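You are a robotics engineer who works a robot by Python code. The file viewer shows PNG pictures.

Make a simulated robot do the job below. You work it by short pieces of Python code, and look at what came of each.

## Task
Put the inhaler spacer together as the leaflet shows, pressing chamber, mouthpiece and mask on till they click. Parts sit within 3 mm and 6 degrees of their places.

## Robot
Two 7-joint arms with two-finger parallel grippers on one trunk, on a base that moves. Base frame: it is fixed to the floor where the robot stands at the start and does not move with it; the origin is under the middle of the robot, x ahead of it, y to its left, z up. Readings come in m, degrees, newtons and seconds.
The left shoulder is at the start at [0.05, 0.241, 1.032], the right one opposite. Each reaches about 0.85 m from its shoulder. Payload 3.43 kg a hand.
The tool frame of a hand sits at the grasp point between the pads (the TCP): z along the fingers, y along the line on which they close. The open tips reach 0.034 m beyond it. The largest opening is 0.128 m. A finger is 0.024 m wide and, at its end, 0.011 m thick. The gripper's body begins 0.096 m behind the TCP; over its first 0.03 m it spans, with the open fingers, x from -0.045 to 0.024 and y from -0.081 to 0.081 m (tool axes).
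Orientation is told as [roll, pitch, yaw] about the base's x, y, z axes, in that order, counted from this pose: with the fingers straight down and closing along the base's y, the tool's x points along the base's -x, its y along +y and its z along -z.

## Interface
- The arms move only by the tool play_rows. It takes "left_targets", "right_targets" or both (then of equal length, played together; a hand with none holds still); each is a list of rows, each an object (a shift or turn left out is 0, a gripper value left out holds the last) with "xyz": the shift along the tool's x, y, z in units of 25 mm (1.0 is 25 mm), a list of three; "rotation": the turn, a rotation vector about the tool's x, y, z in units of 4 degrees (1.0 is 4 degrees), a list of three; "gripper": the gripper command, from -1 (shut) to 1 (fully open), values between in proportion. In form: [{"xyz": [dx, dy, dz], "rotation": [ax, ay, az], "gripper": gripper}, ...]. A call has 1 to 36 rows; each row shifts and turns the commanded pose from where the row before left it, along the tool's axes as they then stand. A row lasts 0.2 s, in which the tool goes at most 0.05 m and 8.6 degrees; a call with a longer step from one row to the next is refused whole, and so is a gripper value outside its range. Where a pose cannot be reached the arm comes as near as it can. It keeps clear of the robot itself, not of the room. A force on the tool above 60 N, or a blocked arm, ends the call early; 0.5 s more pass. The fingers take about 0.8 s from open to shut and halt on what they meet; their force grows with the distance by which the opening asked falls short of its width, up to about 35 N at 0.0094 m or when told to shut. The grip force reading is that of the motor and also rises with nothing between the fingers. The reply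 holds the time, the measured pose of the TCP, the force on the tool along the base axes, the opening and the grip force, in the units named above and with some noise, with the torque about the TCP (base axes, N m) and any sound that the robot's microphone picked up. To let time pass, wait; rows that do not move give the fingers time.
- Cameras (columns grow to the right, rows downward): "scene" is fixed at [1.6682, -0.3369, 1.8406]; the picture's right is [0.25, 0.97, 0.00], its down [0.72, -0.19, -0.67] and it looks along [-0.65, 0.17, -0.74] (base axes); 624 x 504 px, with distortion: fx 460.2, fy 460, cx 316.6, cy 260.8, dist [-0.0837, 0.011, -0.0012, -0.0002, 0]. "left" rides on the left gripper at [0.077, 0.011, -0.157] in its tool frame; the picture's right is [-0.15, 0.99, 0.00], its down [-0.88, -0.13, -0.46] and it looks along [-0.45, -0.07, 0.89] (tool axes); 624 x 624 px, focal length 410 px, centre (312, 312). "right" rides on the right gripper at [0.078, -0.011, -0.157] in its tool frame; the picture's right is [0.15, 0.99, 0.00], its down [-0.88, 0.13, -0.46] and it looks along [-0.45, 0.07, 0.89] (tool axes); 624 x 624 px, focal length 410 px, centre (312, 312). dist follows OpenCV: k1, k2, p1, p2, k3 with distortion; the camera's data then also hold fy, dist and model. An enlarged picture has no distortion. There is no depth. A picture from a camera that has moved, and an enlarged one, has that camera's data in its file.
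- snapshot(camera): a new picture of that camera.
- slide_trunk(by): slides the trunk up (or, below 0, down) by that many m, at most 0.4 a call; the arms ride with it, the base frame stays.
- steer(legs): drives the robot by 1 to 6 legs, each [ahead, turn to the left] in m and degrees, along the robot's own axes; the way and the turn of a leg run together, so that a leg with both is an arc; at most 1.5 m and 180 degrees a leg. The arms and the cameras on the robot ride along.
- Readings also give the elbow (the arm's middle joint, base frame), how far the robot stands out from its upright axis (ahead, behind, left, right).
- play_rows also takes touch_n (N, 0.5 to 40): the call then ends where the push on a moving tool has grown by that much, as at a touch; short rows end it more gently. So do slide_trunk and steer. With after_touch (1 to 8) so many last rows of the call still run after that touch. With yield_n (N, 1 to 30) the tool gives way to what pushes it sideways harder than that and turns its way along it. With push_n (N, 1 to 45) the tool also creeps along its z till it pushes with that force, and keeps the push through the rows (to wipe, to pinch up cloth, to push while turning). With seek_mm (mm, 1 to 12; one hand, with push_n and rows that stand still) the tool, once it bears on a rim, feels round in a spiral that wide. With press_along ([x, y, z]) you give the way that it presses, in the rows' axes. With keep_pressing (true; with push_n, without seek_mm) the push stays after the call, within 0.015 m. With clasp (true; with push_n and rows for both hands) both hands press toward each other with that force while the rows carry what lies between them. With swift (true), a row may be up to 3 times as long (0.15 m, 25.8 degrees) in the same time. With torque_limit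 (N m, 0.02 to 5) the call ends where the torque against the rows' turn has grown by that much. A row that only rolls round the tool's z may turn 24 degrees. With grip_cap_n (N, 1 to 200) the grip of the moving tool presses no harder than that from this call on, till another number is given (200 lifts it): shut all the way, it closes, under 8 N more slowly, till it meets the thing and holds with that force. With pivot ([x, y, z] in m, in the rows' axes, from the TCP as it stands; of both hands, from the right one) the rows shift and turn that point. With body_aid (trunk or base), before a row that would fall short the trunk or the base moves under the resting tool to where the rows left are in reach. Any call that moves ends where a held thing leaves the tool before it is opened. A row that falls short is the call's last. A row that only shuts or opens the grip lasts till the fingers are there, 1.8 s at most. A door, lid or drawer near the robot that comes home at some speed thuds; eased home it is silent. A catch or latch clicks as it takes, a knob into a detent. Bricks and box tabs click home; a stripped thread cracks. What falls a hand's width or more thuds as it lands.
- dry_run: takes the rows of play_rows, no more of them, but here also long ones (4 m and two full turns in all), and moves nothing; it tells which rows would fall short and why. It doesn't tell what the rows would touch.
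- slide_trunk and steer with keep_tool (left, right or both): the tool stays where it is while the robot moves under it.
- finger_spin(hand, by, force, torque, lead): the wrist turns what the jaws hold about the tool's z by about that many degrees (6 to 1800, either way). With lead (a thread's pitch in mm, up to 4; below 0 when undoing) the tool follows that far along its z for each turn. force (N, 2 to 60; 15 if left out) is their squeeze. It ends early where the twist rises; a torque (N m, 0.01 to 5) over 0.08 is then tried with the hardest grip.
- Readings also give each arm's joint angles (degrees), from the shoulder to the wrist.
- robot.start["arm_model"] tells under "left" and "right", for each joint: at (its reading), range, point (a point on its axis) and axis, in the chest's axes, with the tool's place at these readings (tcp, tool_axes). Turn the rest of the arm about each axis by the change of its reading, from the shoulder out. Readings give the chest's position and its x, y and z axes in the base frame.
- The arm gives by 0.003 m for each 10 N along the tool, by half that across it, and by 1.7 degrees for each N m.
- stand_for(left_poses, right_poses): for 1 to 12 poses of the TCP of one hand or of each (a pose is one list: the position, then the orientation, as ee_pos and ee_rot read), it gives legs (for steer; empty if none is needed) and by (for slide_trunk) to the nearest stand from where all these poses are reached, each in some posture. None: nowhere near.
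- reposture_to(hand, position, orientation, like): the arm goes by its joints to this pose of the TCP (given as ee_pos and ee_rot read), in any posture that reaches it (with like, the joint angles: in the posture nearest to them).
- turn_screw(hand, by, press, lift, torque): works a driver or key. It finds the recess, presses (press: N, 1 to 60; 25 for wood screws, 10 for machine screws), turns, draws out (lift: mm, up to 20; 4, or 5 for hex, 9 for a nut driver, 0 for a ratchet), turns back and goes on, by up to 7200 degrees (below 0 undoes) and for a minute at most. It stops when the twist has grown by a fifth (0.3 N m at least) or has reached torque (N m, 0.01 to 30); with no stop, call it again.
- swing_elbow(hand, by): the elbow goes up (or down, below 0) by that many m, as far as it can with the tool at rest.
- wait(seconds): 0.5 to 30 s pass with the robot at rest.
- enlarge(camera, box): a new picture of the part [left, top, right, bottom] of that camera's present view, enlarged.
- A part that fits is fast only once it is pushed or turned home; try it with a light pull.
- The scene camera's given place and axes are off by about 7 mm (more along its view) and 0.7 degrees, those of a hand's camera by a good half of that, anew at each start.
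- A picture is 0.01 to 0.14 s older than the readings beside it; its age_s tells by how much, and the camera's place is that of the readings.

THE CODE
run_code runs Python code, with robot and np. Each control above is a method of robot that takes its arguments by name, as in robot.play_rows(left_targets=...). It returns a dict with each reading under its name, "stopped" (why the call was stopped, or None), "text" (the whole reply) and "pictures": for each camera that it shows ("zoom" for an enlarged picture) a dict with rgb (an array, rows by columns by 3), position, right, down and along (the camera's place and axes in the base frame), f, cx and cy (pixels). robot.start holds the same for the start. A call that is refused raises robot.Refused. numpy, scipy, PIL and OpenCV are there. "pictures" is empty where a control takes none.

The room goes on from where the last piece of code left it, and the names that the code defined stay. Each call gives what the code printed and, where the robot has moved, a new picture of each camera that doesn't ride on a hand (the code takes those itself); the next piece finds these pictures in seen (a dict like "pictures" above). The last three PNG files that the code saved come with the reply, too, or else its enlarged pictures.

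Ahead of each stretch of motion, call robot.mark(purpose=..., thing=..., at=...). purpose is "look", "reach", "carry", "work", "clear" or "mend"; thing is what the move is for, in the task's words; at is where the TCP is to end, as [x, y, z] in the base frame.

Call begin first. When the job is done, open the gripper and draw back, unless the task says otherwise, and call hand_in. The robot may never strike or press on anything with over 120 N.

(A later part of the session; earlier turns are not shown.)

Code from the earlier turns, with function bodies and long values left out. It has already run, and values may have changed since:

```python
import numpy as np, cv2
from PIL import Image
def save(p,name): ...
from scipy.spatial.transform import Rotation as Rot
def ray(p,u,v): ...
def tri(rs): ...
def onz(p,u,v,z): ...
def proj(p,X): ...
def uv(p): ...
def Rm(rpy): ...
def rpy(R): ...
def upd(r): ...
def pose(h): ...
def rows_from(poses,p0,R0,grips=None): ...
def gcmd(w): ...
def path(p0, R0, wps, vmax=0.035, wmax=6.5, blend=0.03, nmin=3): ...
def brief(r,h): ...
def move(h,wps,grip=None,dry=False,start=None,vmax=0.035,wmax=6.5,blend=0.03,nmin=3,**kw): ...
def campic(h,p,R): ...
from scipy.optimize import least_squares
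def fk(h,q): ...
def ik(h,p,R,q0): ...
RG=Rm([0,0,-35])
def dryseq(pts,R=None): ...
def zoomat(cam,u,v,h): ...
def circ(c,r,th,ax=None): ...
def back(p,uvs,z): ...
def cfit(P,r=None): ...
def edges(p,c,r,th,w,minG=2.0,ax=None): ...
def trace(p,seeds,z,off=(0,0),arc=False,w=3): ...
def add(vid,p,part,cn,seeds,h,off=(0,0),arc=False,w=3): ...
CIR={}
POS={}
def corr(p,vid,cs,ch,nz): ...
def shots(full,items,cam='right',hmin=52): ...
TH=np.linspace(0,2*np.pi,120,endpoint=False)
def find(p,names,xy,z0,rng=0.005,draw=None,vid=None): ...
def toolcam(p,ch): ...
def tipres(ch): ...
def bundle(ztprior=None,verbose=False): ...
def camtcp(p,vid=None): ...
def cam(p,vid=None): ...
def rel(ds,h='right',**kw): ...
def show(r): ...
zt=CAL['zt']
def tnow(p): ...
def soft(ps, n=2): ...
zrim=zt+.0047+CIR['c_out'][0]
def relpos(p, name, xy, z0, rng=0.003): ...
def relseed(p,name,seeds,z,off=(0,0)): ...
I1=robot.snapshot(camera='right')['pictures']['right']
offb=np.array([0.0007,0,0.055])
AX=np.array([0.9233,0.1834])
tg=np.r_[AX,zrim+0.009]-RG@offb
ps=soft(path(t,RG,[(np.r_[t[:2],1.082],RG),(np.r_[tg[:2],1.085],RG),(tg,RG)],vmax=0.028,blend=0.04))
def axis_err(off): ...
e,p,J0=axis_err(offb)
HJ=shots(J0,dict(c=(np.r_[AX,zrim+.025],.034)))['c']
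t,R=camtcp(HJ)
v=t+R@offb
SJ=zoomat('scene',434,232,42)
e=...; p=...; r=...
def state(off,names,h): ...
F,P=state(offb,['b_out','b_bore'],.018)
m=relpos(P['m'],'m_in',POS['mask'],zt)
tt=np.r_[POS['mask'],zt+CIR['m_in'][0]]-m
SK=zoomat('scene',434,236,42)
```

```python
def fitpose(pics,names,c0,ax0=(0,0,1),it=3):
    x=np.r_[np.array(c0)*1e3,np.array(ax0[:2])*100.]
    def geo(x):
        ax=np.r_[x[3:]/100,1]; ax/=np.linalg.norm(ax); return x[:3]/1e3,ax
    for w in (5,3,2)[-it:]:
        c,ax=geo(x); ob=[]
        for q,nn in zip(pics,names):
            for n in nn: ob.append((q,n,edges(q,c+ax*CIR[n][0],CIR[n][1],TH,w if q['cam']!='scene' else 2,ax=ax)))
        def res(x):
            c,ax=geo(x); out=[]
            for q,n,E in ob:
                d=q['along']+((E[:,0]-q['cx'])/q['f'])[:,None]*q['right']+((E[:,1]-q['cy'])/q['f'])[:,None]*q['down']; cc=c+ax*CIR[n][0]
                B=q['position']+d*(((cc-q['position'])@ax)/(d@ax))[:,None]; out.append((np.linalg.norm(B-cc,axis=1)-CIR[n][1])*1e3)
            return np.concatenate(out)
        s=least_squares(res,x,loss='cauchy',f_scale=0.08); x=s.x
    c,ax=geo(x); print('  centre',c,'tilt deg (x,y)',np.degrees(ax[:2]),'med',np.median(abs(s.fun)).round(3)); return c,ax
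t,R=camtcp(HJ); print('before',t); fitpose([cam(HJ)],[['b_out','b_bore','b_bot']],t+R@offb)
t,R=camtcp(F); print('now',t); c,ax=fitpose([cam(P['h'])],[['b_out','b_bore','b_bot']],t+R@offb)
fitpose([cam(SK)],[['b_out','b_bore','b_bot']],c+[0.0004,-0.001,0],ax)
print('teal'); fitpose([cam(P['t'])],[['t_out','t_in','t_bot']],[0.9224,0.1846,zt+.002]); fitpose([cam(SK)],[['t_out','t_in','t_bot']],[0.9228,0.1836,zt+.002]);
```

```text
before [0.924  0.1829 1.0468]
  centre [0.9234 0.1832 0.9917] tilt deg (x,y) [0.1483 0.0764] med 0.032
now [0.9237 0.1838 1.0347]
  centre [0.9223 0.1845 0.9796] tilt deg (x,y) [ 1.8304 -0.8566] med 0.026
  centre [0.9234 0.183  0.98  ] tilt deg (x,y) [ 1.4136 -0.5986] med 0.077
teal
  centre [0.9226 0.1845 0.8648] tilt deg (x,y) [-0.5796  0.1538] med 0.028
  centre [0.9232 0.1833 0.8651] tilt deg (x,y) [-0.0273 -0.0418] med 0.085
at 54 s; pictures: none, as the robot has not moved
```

```python
robot.mark(purpose='mend',thing='mouthpiece',at=[0.9225,0.184,1.030])
r=upd(robot.play_rows(right_targets=[{'xyz':[0,0,0.002/.025]},{'xyz':[0,0,0.0006/.025],'rotation':[0,-0.9/4,0]},{'xyz':[0,0,0.0004/.025],'rotation':[0,-0.9/4,0]},{'xyz':[0,0,0.001/.025]}],pivot=[0.001,0,0.053])); show(r)
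def both():
    F=robot.snapshot(camera='right')['pictures']['right']; t,R=camtcp(F); v=t+R@offb
    P=shots(F,dict(h=(v+[0,0,.018],.036),t=(np.r_[AX,zt+.018],.03))); print('tcp',t)
    c,ax=fitpose([cam(P['h'])],[['b_out','b_bore','b_bot']],t+R@offb,R@axb)
    x=find(P['t'],['t_out'],AX,zt,rng=.003)['t_out'][1]
    c2,ax2=fitpose([cam(P['t'])],[['t_out','t_in','t_bot']],np.r_[x[:2],zt]); print('blue-teal',c-c2,'in tool',R.T@(c-t))
    S=zoomat('scene',434,236,42); Image.fromarray(np.hstack([P['h']['rgb'],P['t']['rgb']])).save('h.png'); Image.fromarray(S['rgb']).resize((1248,1006),Image.LANCZOS).save('s.png')
    return R.T@(c-t),R.T@ax,S
t,R=camtcp(F); offb=R.T@(c-t); axb=R.T@ax
offb,axb,SK=both()
```

```text
stopped: None | time_s: 55.4 | right_ee_pos: [0.9216, 0.1846, 1.0319] | right_ee_rot: [0.0, -2.1, -35.0] | right_contact_force: [1.1, -0.6, 4.5] | right_moment: [-0.02, -0.07, -0.02] | right_grip_width: 0.0303 | right_grip_force: 34.2 | right_joint angles: [120.8, 77.1, -112.5, 113.0, -83.0, 94.1, -100.8] | right joints allow a turn about the tool's z of: [270.0, -70.0]
tcp [0.9228 0.1835 1.0326]
  centre [0.9233 0.1832 0.9775] tilt deg (x,y) [-0.0339  0.2149] med 0.031
  t_out 74 [0.9238 0.1829 0.0299] r ratio 1.0003
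  centre [0.924  0.1827 0.8629] tilt deg (x,y) [-0.816   0.4363] med 0.025
blue-teal [-0.0008  0.0004  0.1147] in tool [0.0015 0.     0.055 ]
at 55 s; pictures: scene, h.png, s.png
```

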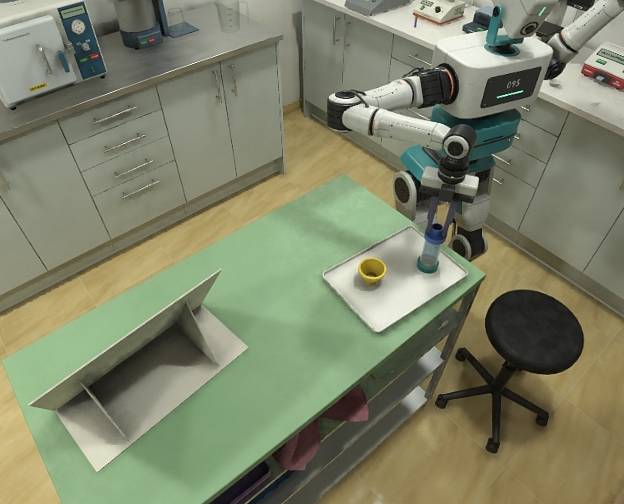

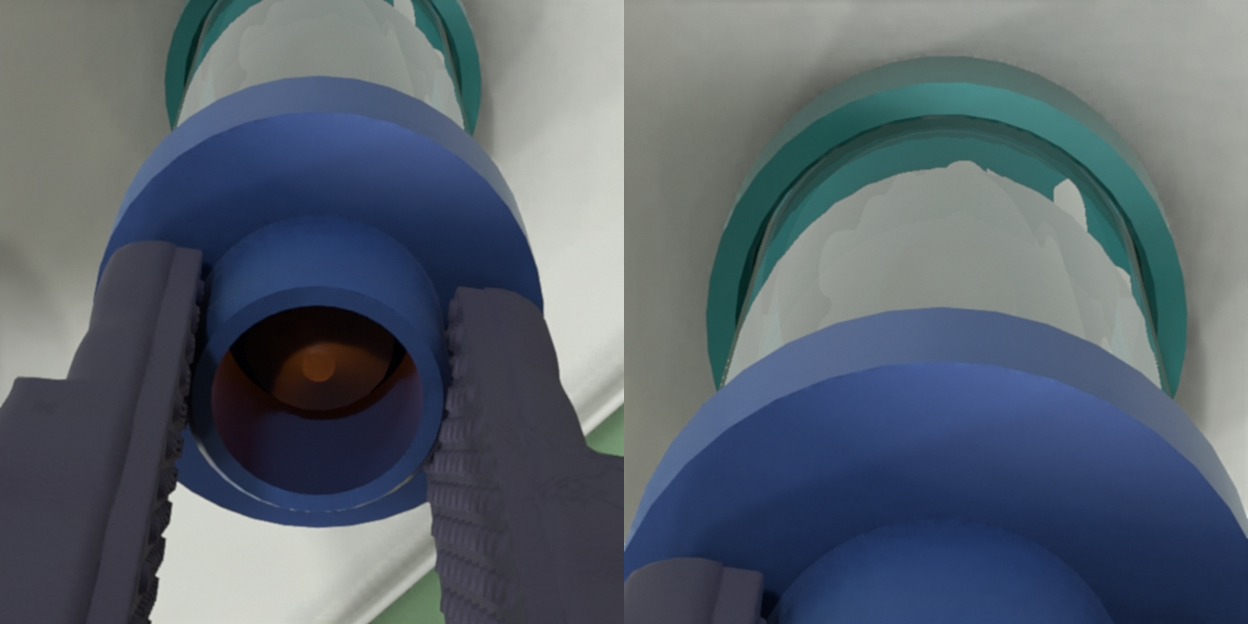

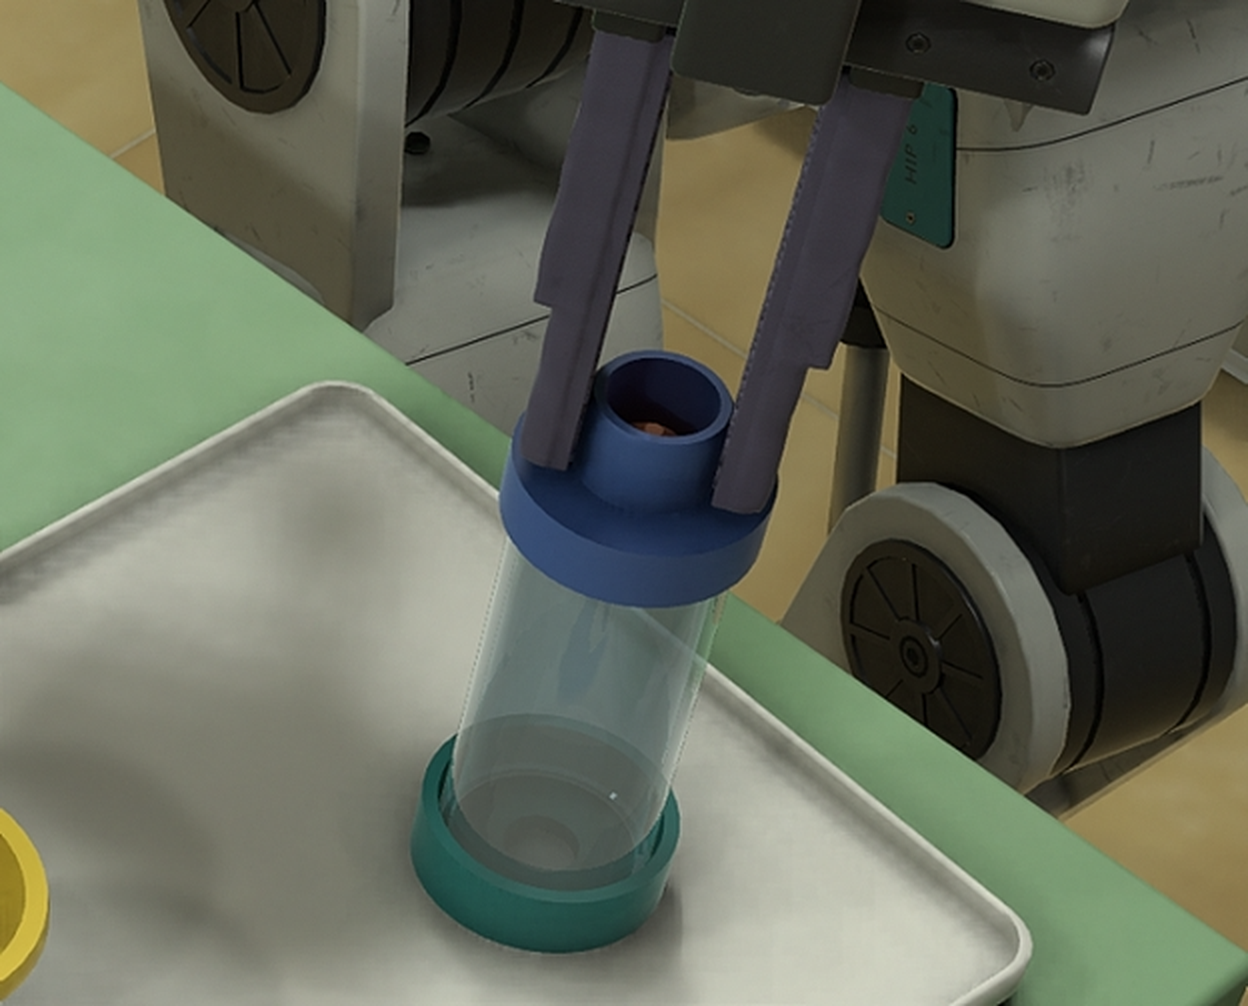

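```python
robot.mark(purpose='work',thing='mouthpiece',at=[0.9225,0.184,1.024])
R=pose('right')[1]; down=list(map(float,R.T@np.array([0,0,-1.])))
try:
    r=upd(robot.play_rows(right_targets=[{}]*7,push_n=14,press_along=down))
except robot.Refused as ex:
    print('refused',ex); r=upd(robot.play_rows(right_targets=[{}]*7,push_n=14))
show(r)
offb,axb,SK=both()
```

```text
stopped: None | time_s: 57.0 | right_ee_pos: [0.9216, 0.1831, 1.0282] | right_ee_rot: [0.3, -2.4, -34.9] | right_contact_force: [1.1, -2.0, 12.1] | right_mean force: [0.54, -1.04, 10.3] | right_moment: [-0.09, -0.04, -0.01] | right_grip_width: 0.0303 | right_grip_force: 35.5 | right_joint angles: [120.3, 77.3, -112.5, 113.3, -83.6, 93.5, -100.7] | right joints allow a turn about the tool's z of: [270.0, -70.0]
tcp [0.9229 0.1841 1.029 ]
  centre [0.9237 0.1838 0.974 ] tilt deg (x,y) [-0.393   0.1788] med 0.033
  t_out 74 [0.9239 0.1836 0.0299] r ratio 1.0004
  centre [0.9241 0.1835 0.8626] tilt deg (x,y) [-0.5601  0.3654] med 0.027
blue-teal [-0.0004  0.0003  0.1114] in tool [0.0015 0.     0.055 ]
at 57 s; pictures: scene, h.png, s.png
```

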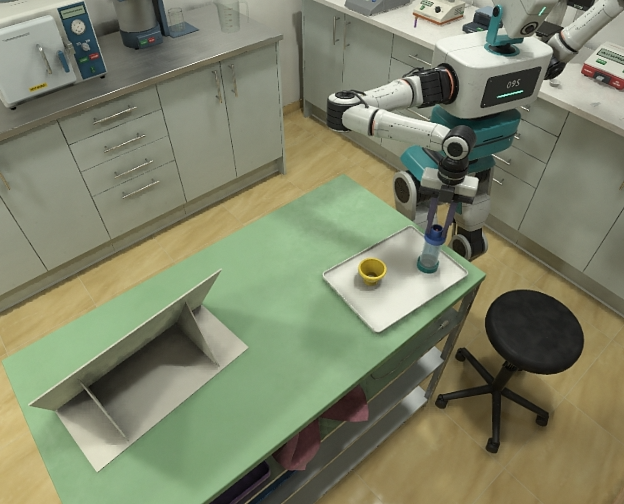

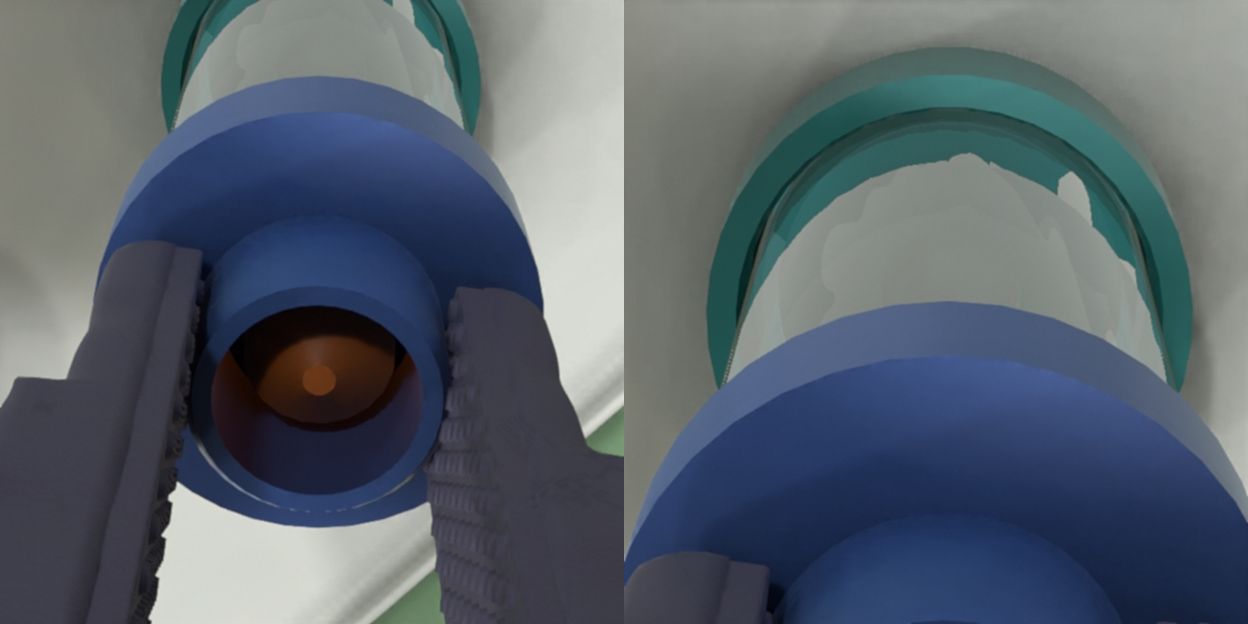

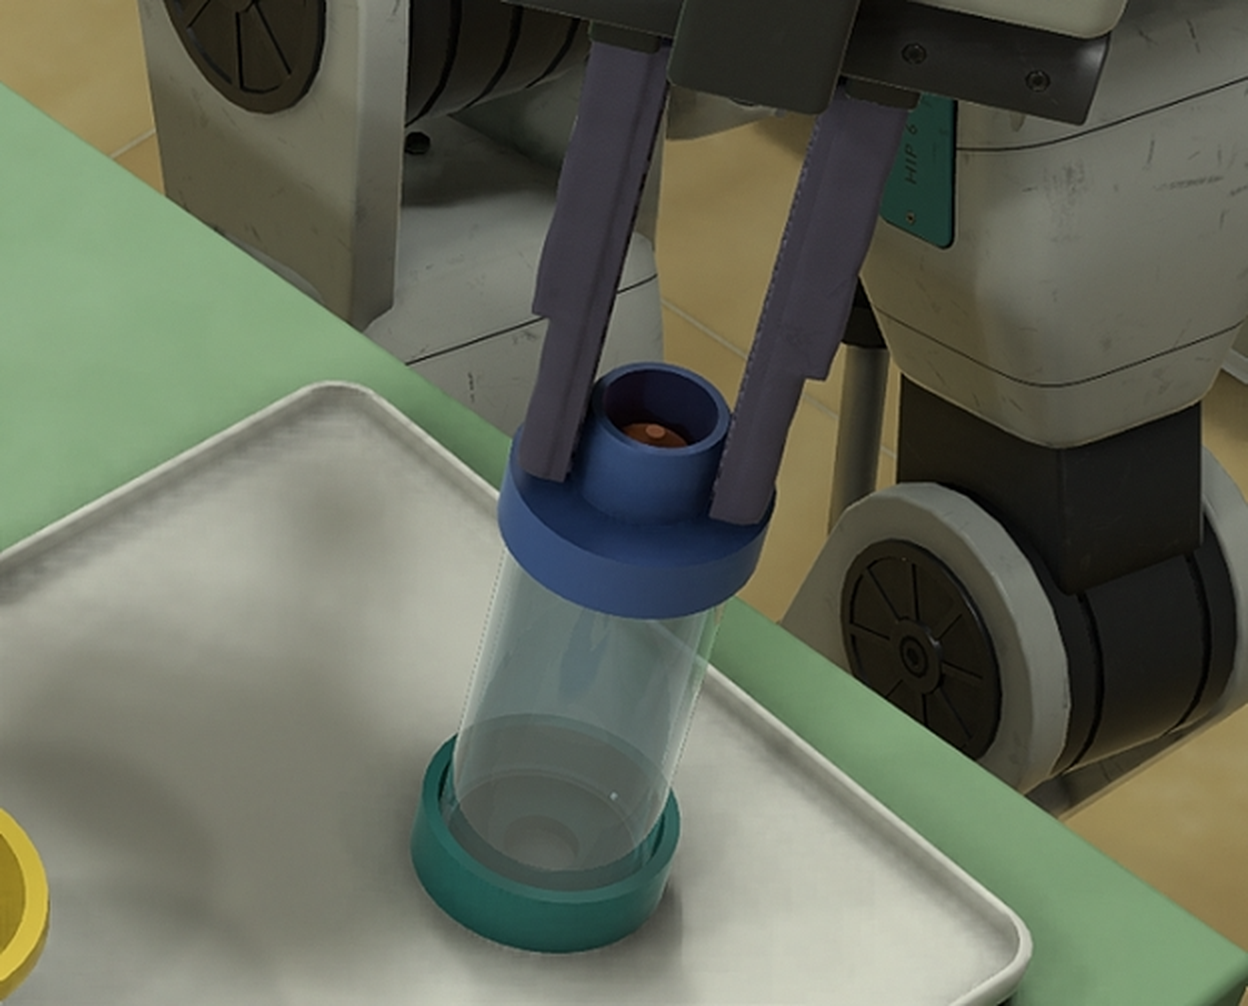

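```python
R=pose('right')[1]; down=list(map(float,R.T@np.array([0,0,-1.])))
r=upd(robot.play_rows(right_targets=[{}]*8,push_n=25,press_along=down)); show(r)
offb,axb,SK=both()
```

```text
stopped: None | time_s: 58.8 | right_ee_pos: [0.921, 0.1847, 1.026] | right_ee_rot: [0.2, -2.4, -34.9] | right_contact_force: [-0.1, -2.8, 24.4] | right_mean force: [0.3, -2.1, 21.11] | right_moment: [-0.13, 0.17, -0.01] | right_grip_width: 0.0303 | right_grip_force: 35.4 | right_joint angles: [119.6, 77.3, -112.5, 113.3, -84.0, 92.9, -100.7] | right joints allow a turn about the tool's z of: [270.0, -70.0] | heard: snap
tcp [0.9218 0.1847 1.0264]
  centre [0.9224 0.1844 0.9714] tilt deg (x,y) [-0.13    0.1803] med 0.028
  t_out 75 [0.9229 0.1839 0.03  ] r ratio 1.0033
  centre [0.9229 0.1839 0.8634] tilt deg (x,y) [-0.668   0.3458] med 0.029
blue-teal [-0.0005  0.0005  0.1079] in tool [ 0.0016 -0.      0.055 ]
at 59 s; pictures: scene, h.png, s.png
```

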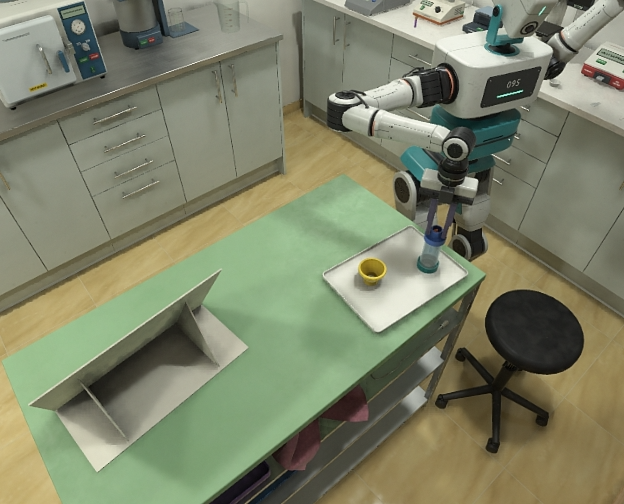

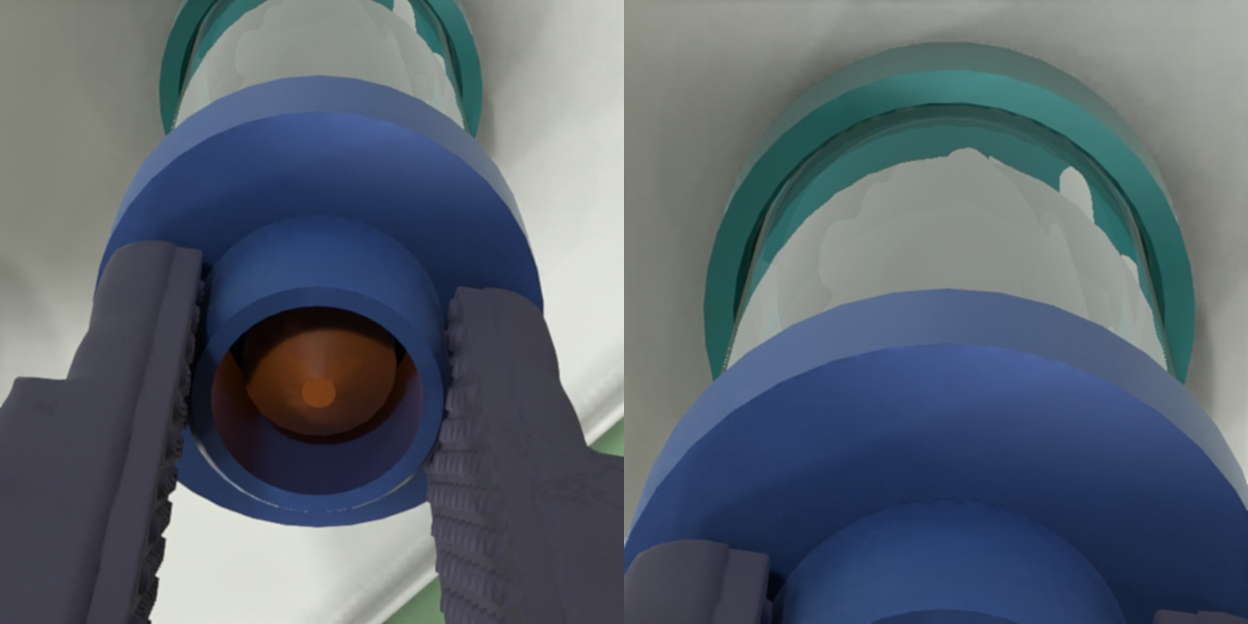

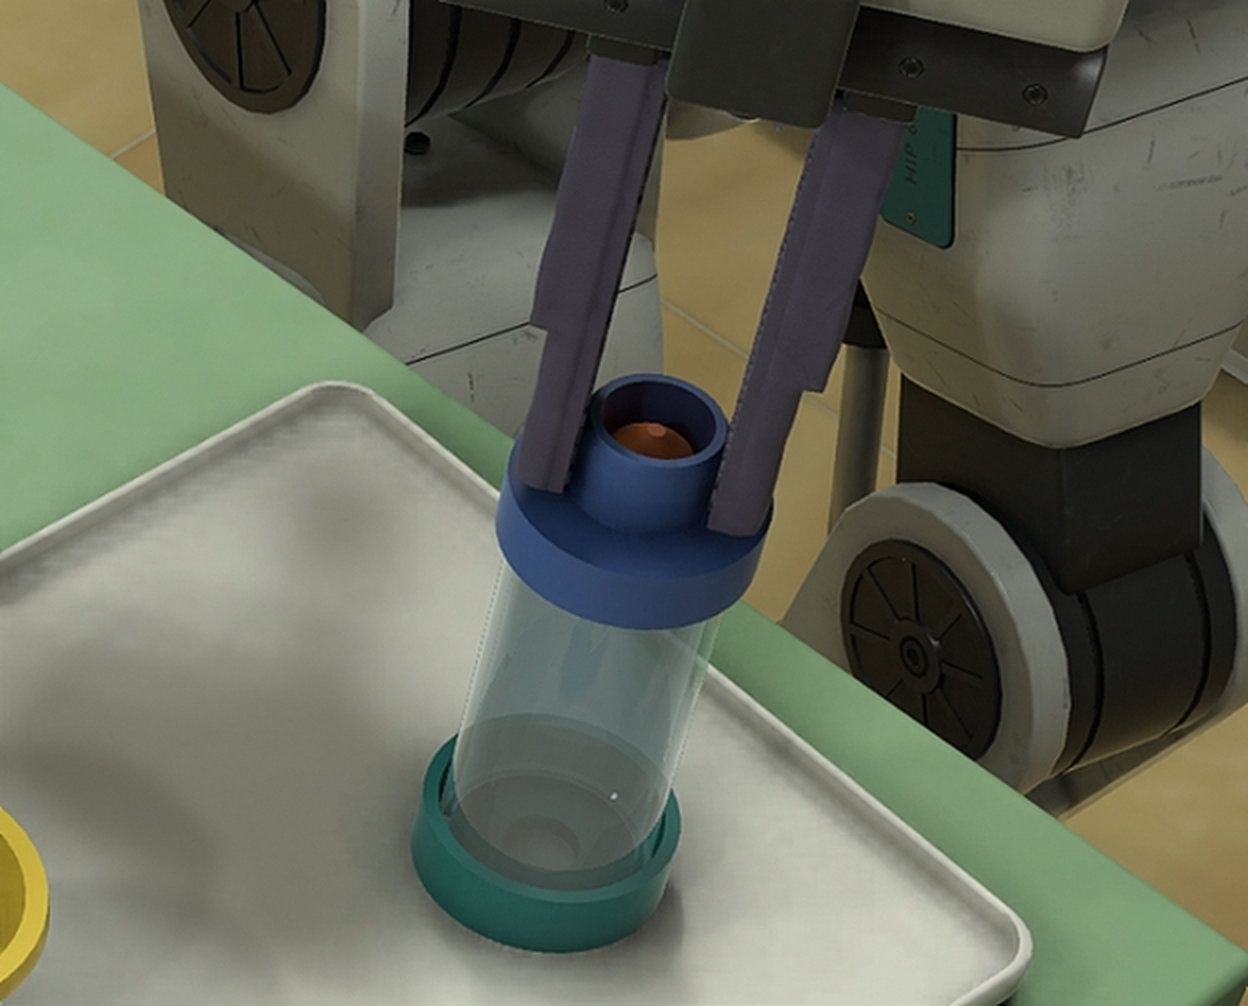

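```python
robot.mark(purpose='work',thing='mouthpiece',at=[0.9215,0.184,1.031])
r=rel([[0,0,0.005],[0,0,0.006],[0,0,0.0045]])
offb,axb,SK=both()
```

```text
stopped: None | time_s: 59.8 | right_ee_pos: [0.9215, 0.1824, 1.0277] | right_ee_rot: [-0.1, -1.9, -34.9] | right_contact_force: [-0.1, -0.3, -0.7] | right_moment: [0.0, -0.03, -0.02] | right_grip_width: 0.0303 | right_grip_force: 35.0 | right_joint angles: [119.6, 77.3, -111.8, 112.9, -83.3, 94.0, -101.1] | right joints allow a turn about the tool's z of: [270.0, -70.0]
tcp [0.9223 0.1832 1.0287]
  centre [0.9225 0.1829 0.9736] tilt deg (x,y) [0.3119 0.1161] med 0.03
  t_out 77 [0.9229 0.1822 0.0302] r ratio 1.0106
  centre [0.9223 0.1826 0.8657] tilt deg (x,y) [-0.287   0.2428] med 0.03
blue-teal [0.0002 0.0003 0.108 ] in tool [ 0.0016 -0.      0.055 ]
at 60 s; pictures: scene, h.png, s.png
```

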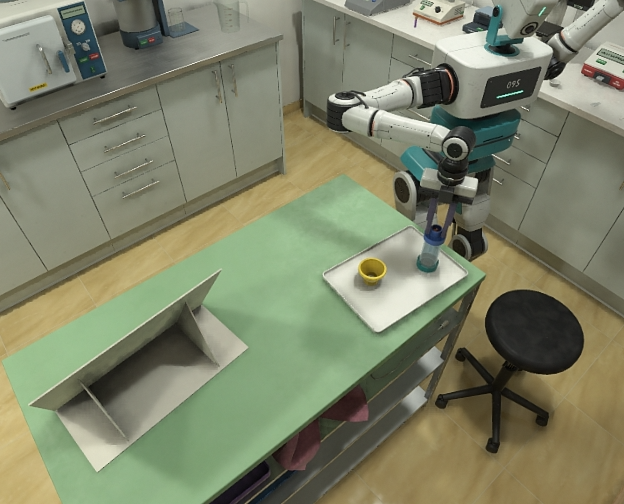

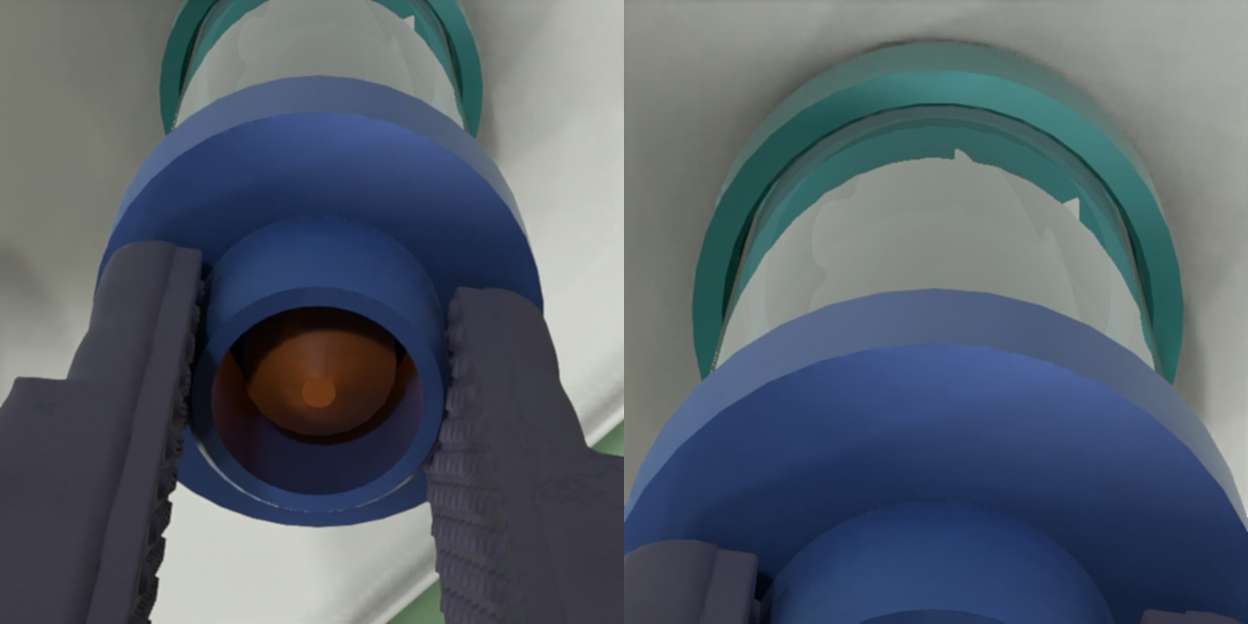

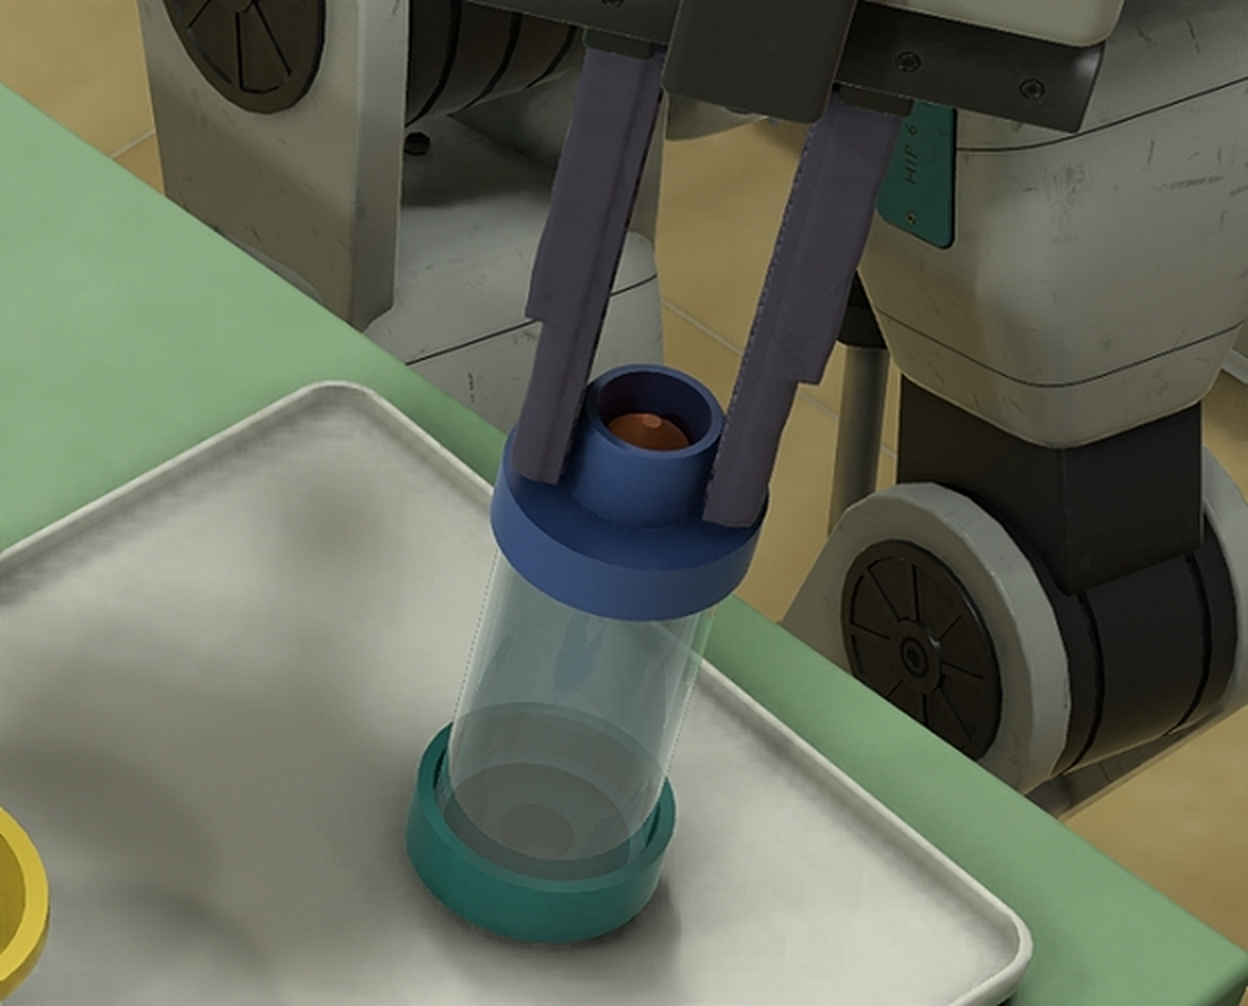

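```python
robot.mark(purpose='carry',thing='mouthpiece',at=[0.922,0.183,1.0253])
r=rel([[0,0,-0.002],[0,0,-0.0014]])
robot.mark(purpose='clear',thing='mouthpiece',at=[0.922,0.183,1.07])
r=upd(robot.play_rows(right_targets=[{'gripper':gcmd(0.05)}])); show(r)
K0=robot.snapshot(camera='right')['pictures']['right']; HK=shots(K0,dict(h=(np.r_[AX,zt+.126],.036),t=(np.r_[AX,zt+.018],.03)))
t=tnow(K0); R=pose('right')[1]; g=np.r_[POS['mask'],zt+0.0496+0.016]
robot.mark(purpose='reach',thing='mask',at=list(g))
ps=soft(path(t,R,[(t+[0,0,0.055],R),(np.r_[g[:2],1.03],RG),(g,RG)],vmax=0.03,blend=0.03))
rows=rows_from(ps,t,R,[gcmd(0.10)]*len(ps)); d=robot.dry_run(right_targets=rows); print(d['text'])
r=upd(robot.play_rows(right_targets=rows)); show(r)
M0=robot.snapshot(camera='right')['pictures']['right']; HM=shots(M0,dict(c=(np.r_[POS['mask'],zt+.04],.043)))['c']
off=camtcp(HM)[1].T@relpos(HM,'m_in',POS['mask'],zt); print(off)
if np.abs(off[:2]).max()<0.002:
    r=upd(robot.play_rows(right_targets=[{'gripper':-1}])); show(r)
M1=robot.snapshot(camera='right')['pictures']['right']; HM1=shots(M1,dict(c=(np.r_[POS['mask'],zt+.04],.043)))['c']
x=find(HM1,['m_in'],POS['mask'],zt)['m_in'][1]; MN=['m_in','m_out','m_neck','m_bot']
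fitpose([cam(HM)],[MN],np.r_[find(HM,['m_in'],POS['mask'],zt)['m_in'][1][:2],zt])
c,ax=fitpose([cam(HM1)],[MN],np.r_[x[:2],zt]); t,R=camtcp(HM1); offm=R.T@(c-t); axm=R.T@ax; print(offm,axm)
Image.fromarray(np.hstack([HM['dbg'],HM1['dbg']])).save('h.png')
SM=zoomat('scene',434,236,42); find(SM,['b_bore','b_out'],AX,zt+.108); find(SM,['t_out','t_bot'],AX,zt,rng=.003); save(SM,'s.png')
```

```text
stopped: None | time_s: 60.4 | right_ee_pos: [0.9212, 0.1839, 1.025] | right_ee_rot: [0.0, -1.9, -34.8] | right_contact_force: [-0.6, 1.0, 0.1] | right_moment: [0.06, -0.05, 0.03] | right_grip_width: 0.0303 | right_grip_force: 34.7 | right_joint angles: [119.3, 77.4, -111.9, 113.1, -83.5, 93.4, -101.0] | right joints allow a turn about the tool's z of: [270.0, -70.0]
stopped: None | time_s: 61.1 | right_ee_pos: [0.9204, 0.184, 1.0239] | right_ee_rot: [0.1, -1.9, -34.9] | right_contact_force: [-0.4, -0.5, 0.2] | right_mean force: [-0.11, 0.43, 0.78] | right_moment: [-0.01, -0.04, -0.02] | right_grip_width: 0.0503 | right_grip_force: 0.0 | right_joint angles: [119.2, 77.5, -112.0, 113.2, -83.6, 93.3, -101.0] | right joints allow a turn about the tool's z of: [270.0, -70.0]
every row is in reach
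stopped: None | time_s: 64.6 | right_ee_pos: [0.9273, 0.0104, 0.9291] | right_ee_rot: [0.0, 0.1, -35.3] | right_contact_force: [-0.3, -0.9, -1.0] | right_moment: [0.02, -0.01, -0.02] | right_grip_width: 0.1004 | right_grip_force: 0.1 | right_joint angles: [105.7, 89.8, -112.6, 91.4, -90.1, 83.2, -133.6] | right joints allow a turn about the tool's z of: [300.0, -30.0]
  m_in 120 [0.9311 0.0102 0.0317] r ratio 0.9961
[-0.0007  0.0016  0.0169]
stopped: None | time_s: 66.0 | right_ee_pos: [0.9272, 0.0104, 0.929] | right_ee_rot: [0.0, 0.1, -35.3] | right_contact_force: [-0.7, -0.1, -0.5] | right_mean force: [-0.18, -0.22, 0.03] | right_moment: [0.01, 0.0, 0.01] | right_grip_width: 0.0736 | right_grip_force: 35.3 | right_joint angles: [105.6, 89.9, -112.5, 91.5, -90.1, 83.2, -133.6] | right joints allow a turn about the tool's z of: [300.0, -30.0]
  m_in 120 [0.9303 0.0087 0.0317] r ratio 0.997
  m_in 120 [0.9311 0.0102 0.0317] r ratio 0.9961
  centre [0.9313 0.01   0.8619] tilt deg (x,y) [0.0615 0.1314] med 0.033
  centre [0.9305 0.009  0.8622] tilt deg (x,y) [-0.0631 -0.4347] med 0.033
[-0.0007  0.0005  0.0664] [-0.0035 -0.0089 -1.    ]
  b_bore 120 [0.9217 0.1826 0.0123] r ratio 0.9966
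  b_out 95 [0.9216 0.1827 0.0289] r ratio 0.999
  t_out 109 [0.9216 0.1828 0.0299] r ratio 1.0
  t_bot 72 [0.9219 0.1826 0.0299] r ratio 0.9927
at 66 s; pictures: scene, h.png, s.png
```

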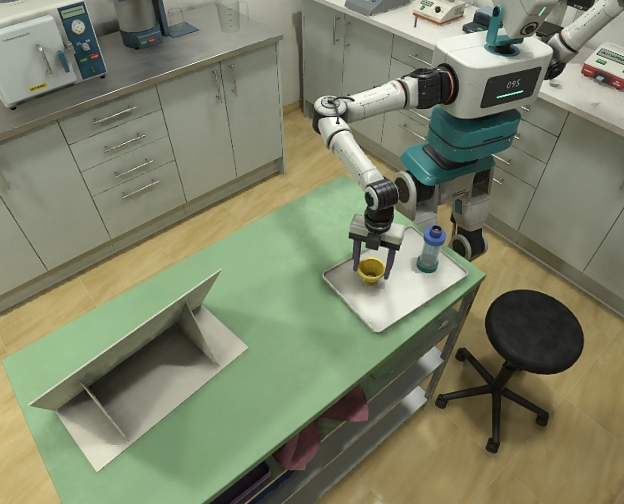

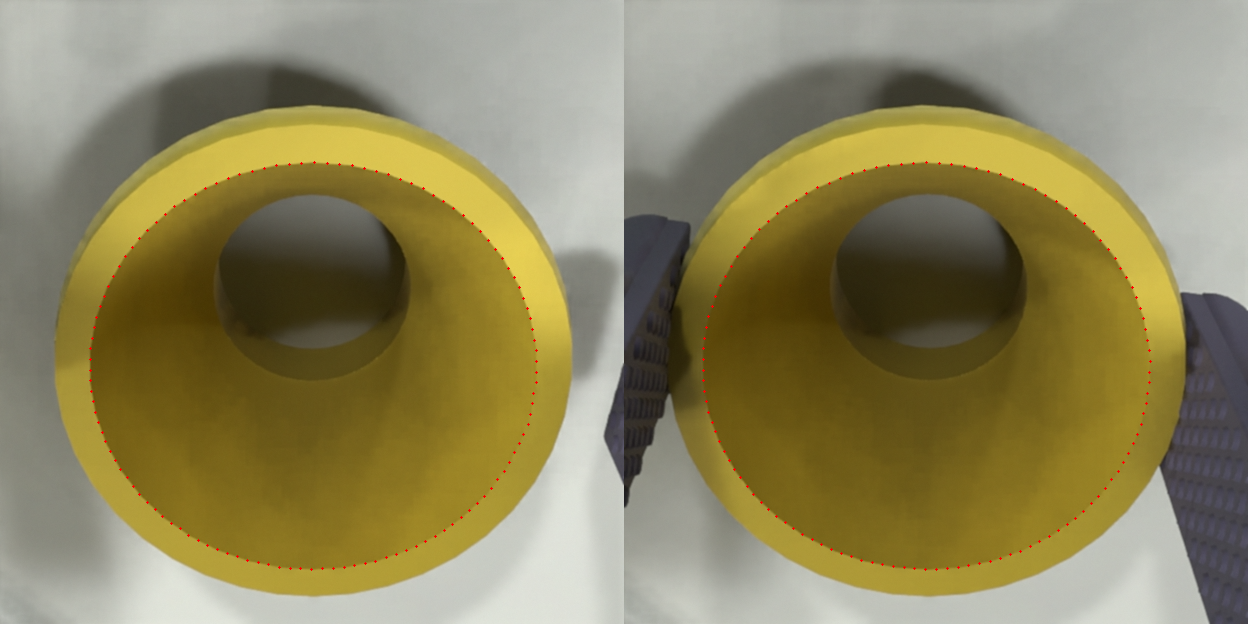

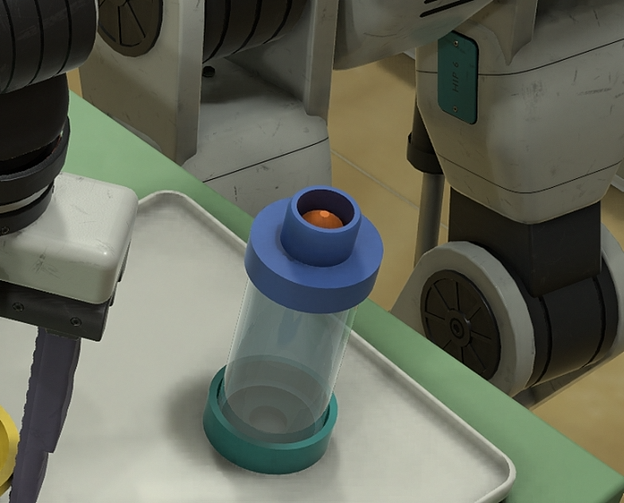

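```python
AX=np.array([0.9222,0.1828]); zsp=zt+0.108+CIR['b_bore'][0]
R=pose('right')[1]; RM=Rot.from_euler('x',-0.25,degrees=True).as_matrix()@R
t=np.r_[POS['mask'],zt+.0497]-R@off; print(t)
tg=np.r_[AX,zsp+0.007]-RM@offm
robot.mark(purpose='carry',thing='mask',at=list(tg))
ps=soft(path(t,R,[(np.r_[t[:2],1.02],R),(np.r_[t[:2]*.45+tg[:2]*.55,1.103],RM),(np.r_[tg[:2],1.103],RM),(tg,RM)],vmax=0.028,blend=0.04))
rows=rows_from(ps,t,R); d=robot.dry_run(right_targets=rows); print(d['text'])
def both():
    F=robot.snapshot(camera='right')['pictures']['right']; t,R=camtcp(F); v=t+R@offm
    P=shots(F,dict(h=(v+[0,0,.03],.048),t=(np.r_[AX,zt+.018],.03))); print('tcp',t)
    c,ax=fitpose([cam(P['h'])],[['m_in','m_out','m_neck']],v,R@axm)
    x=find(P['t'],['t_out'],AX,zt,rng=.003)['t_out'][1]
    c2,ax2=fitpose([cam(P['t'])],[['t_out','t_in','t_bot']],np.r_[x[:2],zt]); print('mask-teal',c-c2,'by rim',c[:2]-x[:2],'in tool',R.T@(c-t))
    S=zoomat('scene',436,230,44); Image.fromarray(np.hstack([P['h']['rgb'],P['t']['dbg']])).save('h.png'); Image.fromarray(S['rgb']).resize((1248,1006),Image.LANCZOS).save('s.png')
    return R.T@(c-t),R.T@ax,S,c,x[:2]-c[:2]
if 'every row is in reach' in d['text']:
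    r=upd(robot.play_rows(right_targets=rows)); show(r); print(tg)
    offm,axm,SK,c,e=both()
    find(SK,['m_in'],AX,c[2]); find(SK,['t_out'],AX,zt,rng=.002)
```

```text
[0.9287 0.0104 0.9292]
every row is in reach
stopped: None | time_s: 69.5 | right_ee_pos: [0.921, 0.1845, 1.0795] | right_ee_rot: [-0.3, -0.2, -35.2] | right_contact_force: [0.8, 0.5, -0.1] | right_moment: [-0.01, -0.02, -0.03] | right_grip_width: 0.0736 | right_grip_force: 34.8 | right_joint angles: [116.7, 75.4, -99.9, 108.6, -78.6, 103.2, -101.2] | right joints allow a turn about the tool's z of: [270.0, -70.0]
[0.9215 0.183  1.0797]
tcp [0.9225 0.1842 1.0792]
  centre [0.9232 0.1838 1.0128] tilt deg (x,y) [-0.0476 -0.1478] med 0.044
  t_out 75 [0.9221 0.1837 0.0299] r ratio 0.9998
  centre [0.9223 0.1836 0.8626] tilt deg (x,y) [-0.546   0.3459] med 0.027
mask-teal [0.001  0.0002 0.1502] by rim [0.0012 0.    ] in tool [-0.0007  0.0005  0.0664]
  m_in 116 [0.9228 0.1823 0.0318] r ratio 0.9994
  t_out 112 [0.9217 0.1828 0.0299] r ratio 1.0005
at 70 s; pictures: scene, h.png, s.png
```

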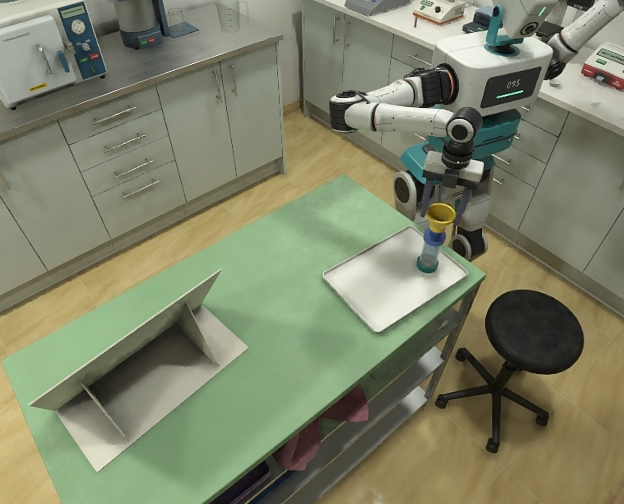

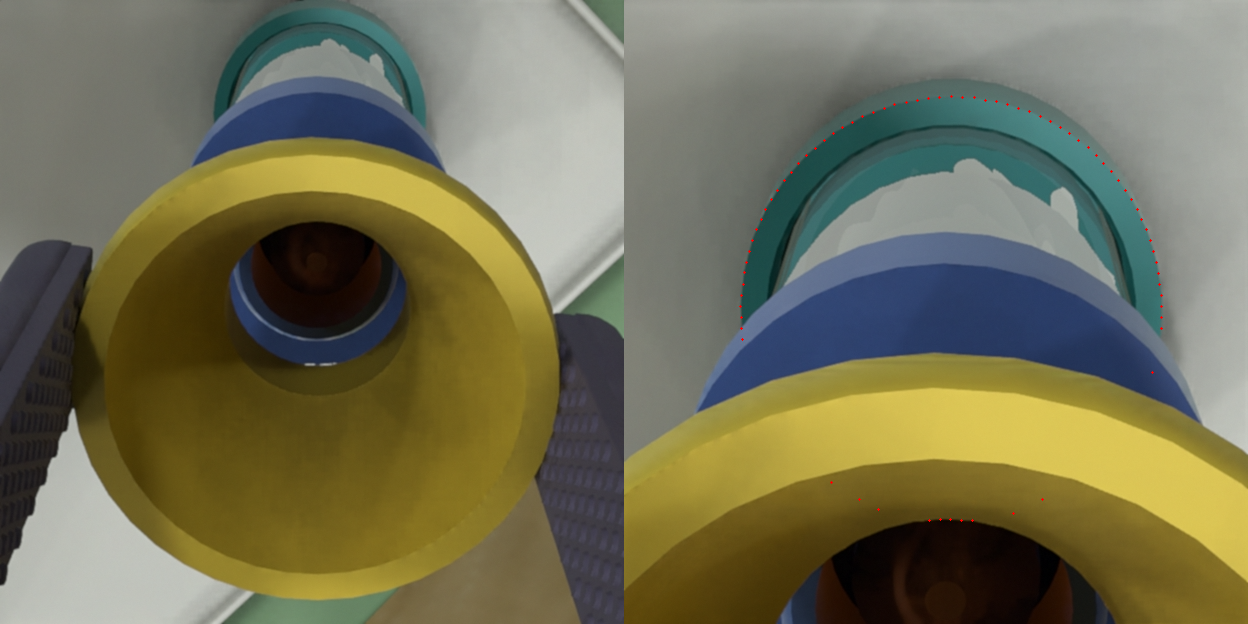

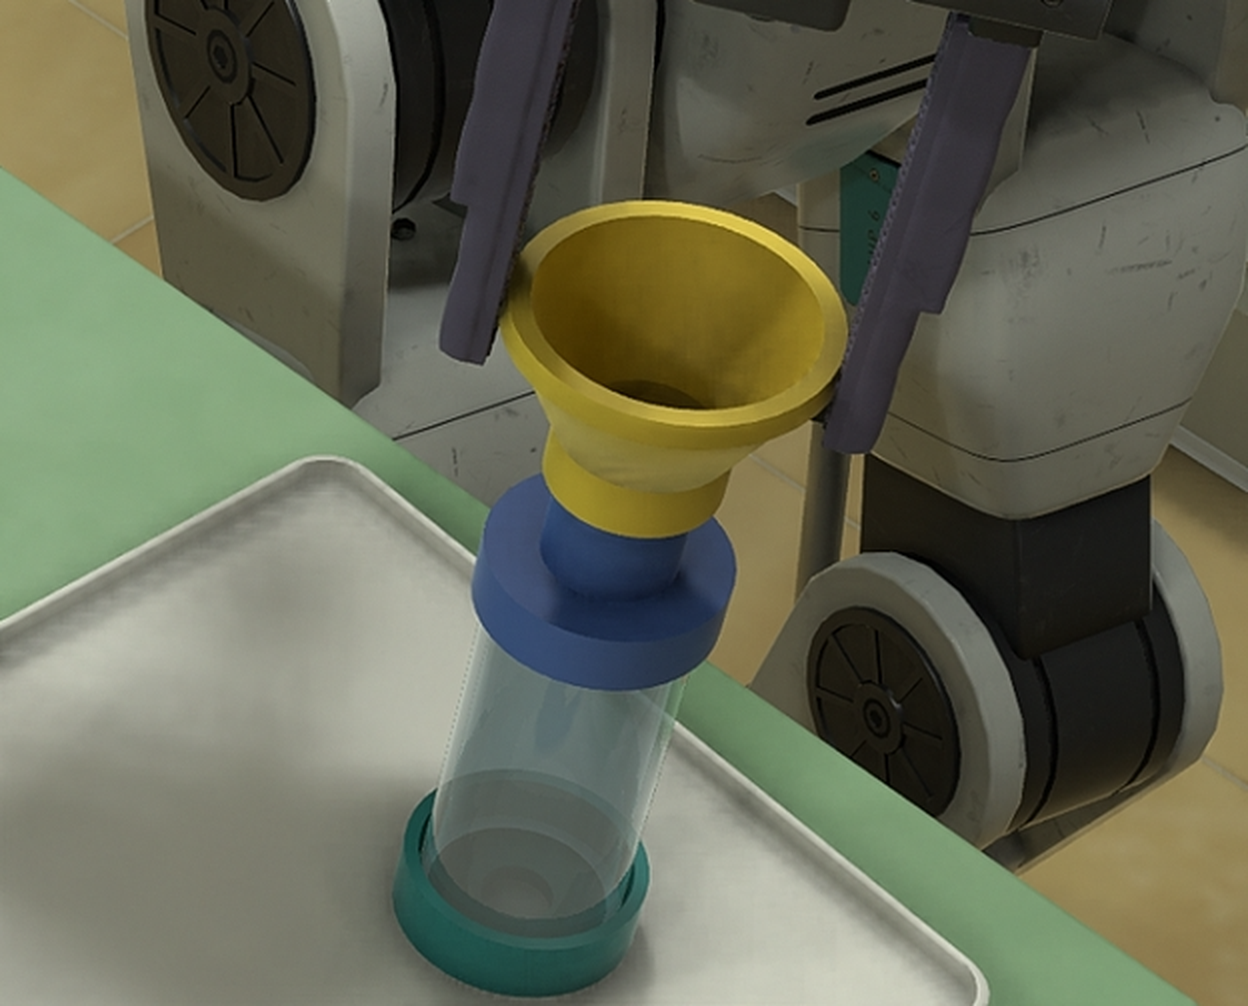

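```python
robot.mark(purpose='carry',thing='mask',at=[0.9215,0.183,1.055])
r=rel([[-0.0007,0.0002,-0.0025],[0,0,-0.002]])
offm,axm,SK,c,e=both()
if np.linalg.norm(e)<0.0012:
    k=e*0.7
    r=rel([[k[0],k[1],-0.0015]]+[[0,0,-0.002]]*10,touch_n=5)
    offm,axm,SK,c,e=both()
```

```text
stopped: None | time_s: 70.1 | right_ee_pos: [0.9205, 0.1842, 1.0741] | right_ee_rot: [-0.2, -0.2, -35.2] | right_contact_force: [0.7, 0.2, -0.2] | right_moment: [0.01, 0.01, 0.01] | right_grip_width: 0.0736 | right_grip_force: 35.0 | right_joint angles: [116.3, 75.6, -100.0, 109.1, -78.8, 102.7, -101.0] | right joints allow a turn about the tool's z of: [270.0, -70.0]
tcp [0.9222 0.1845 1.0744]
  centre [0.923  0.1841 1.008 ] tilt deg (x,y) [-0.1541 -0.2306] med 0.043
  t_out 77 [0.9221 0.1832 0.0297] r ratio 0.9958
  centre [0.9226 0.1829 0.8611] tilt deg (x,y) [-0.4754  0.2311] med 0.023
mask-teal [0.0004 0.0012 0.1469] by rim [0.0009 0.0009] in tool [-0.0008  0.0005  0.0664]
at 70 s; pictures: scene, h.png, s.png
```

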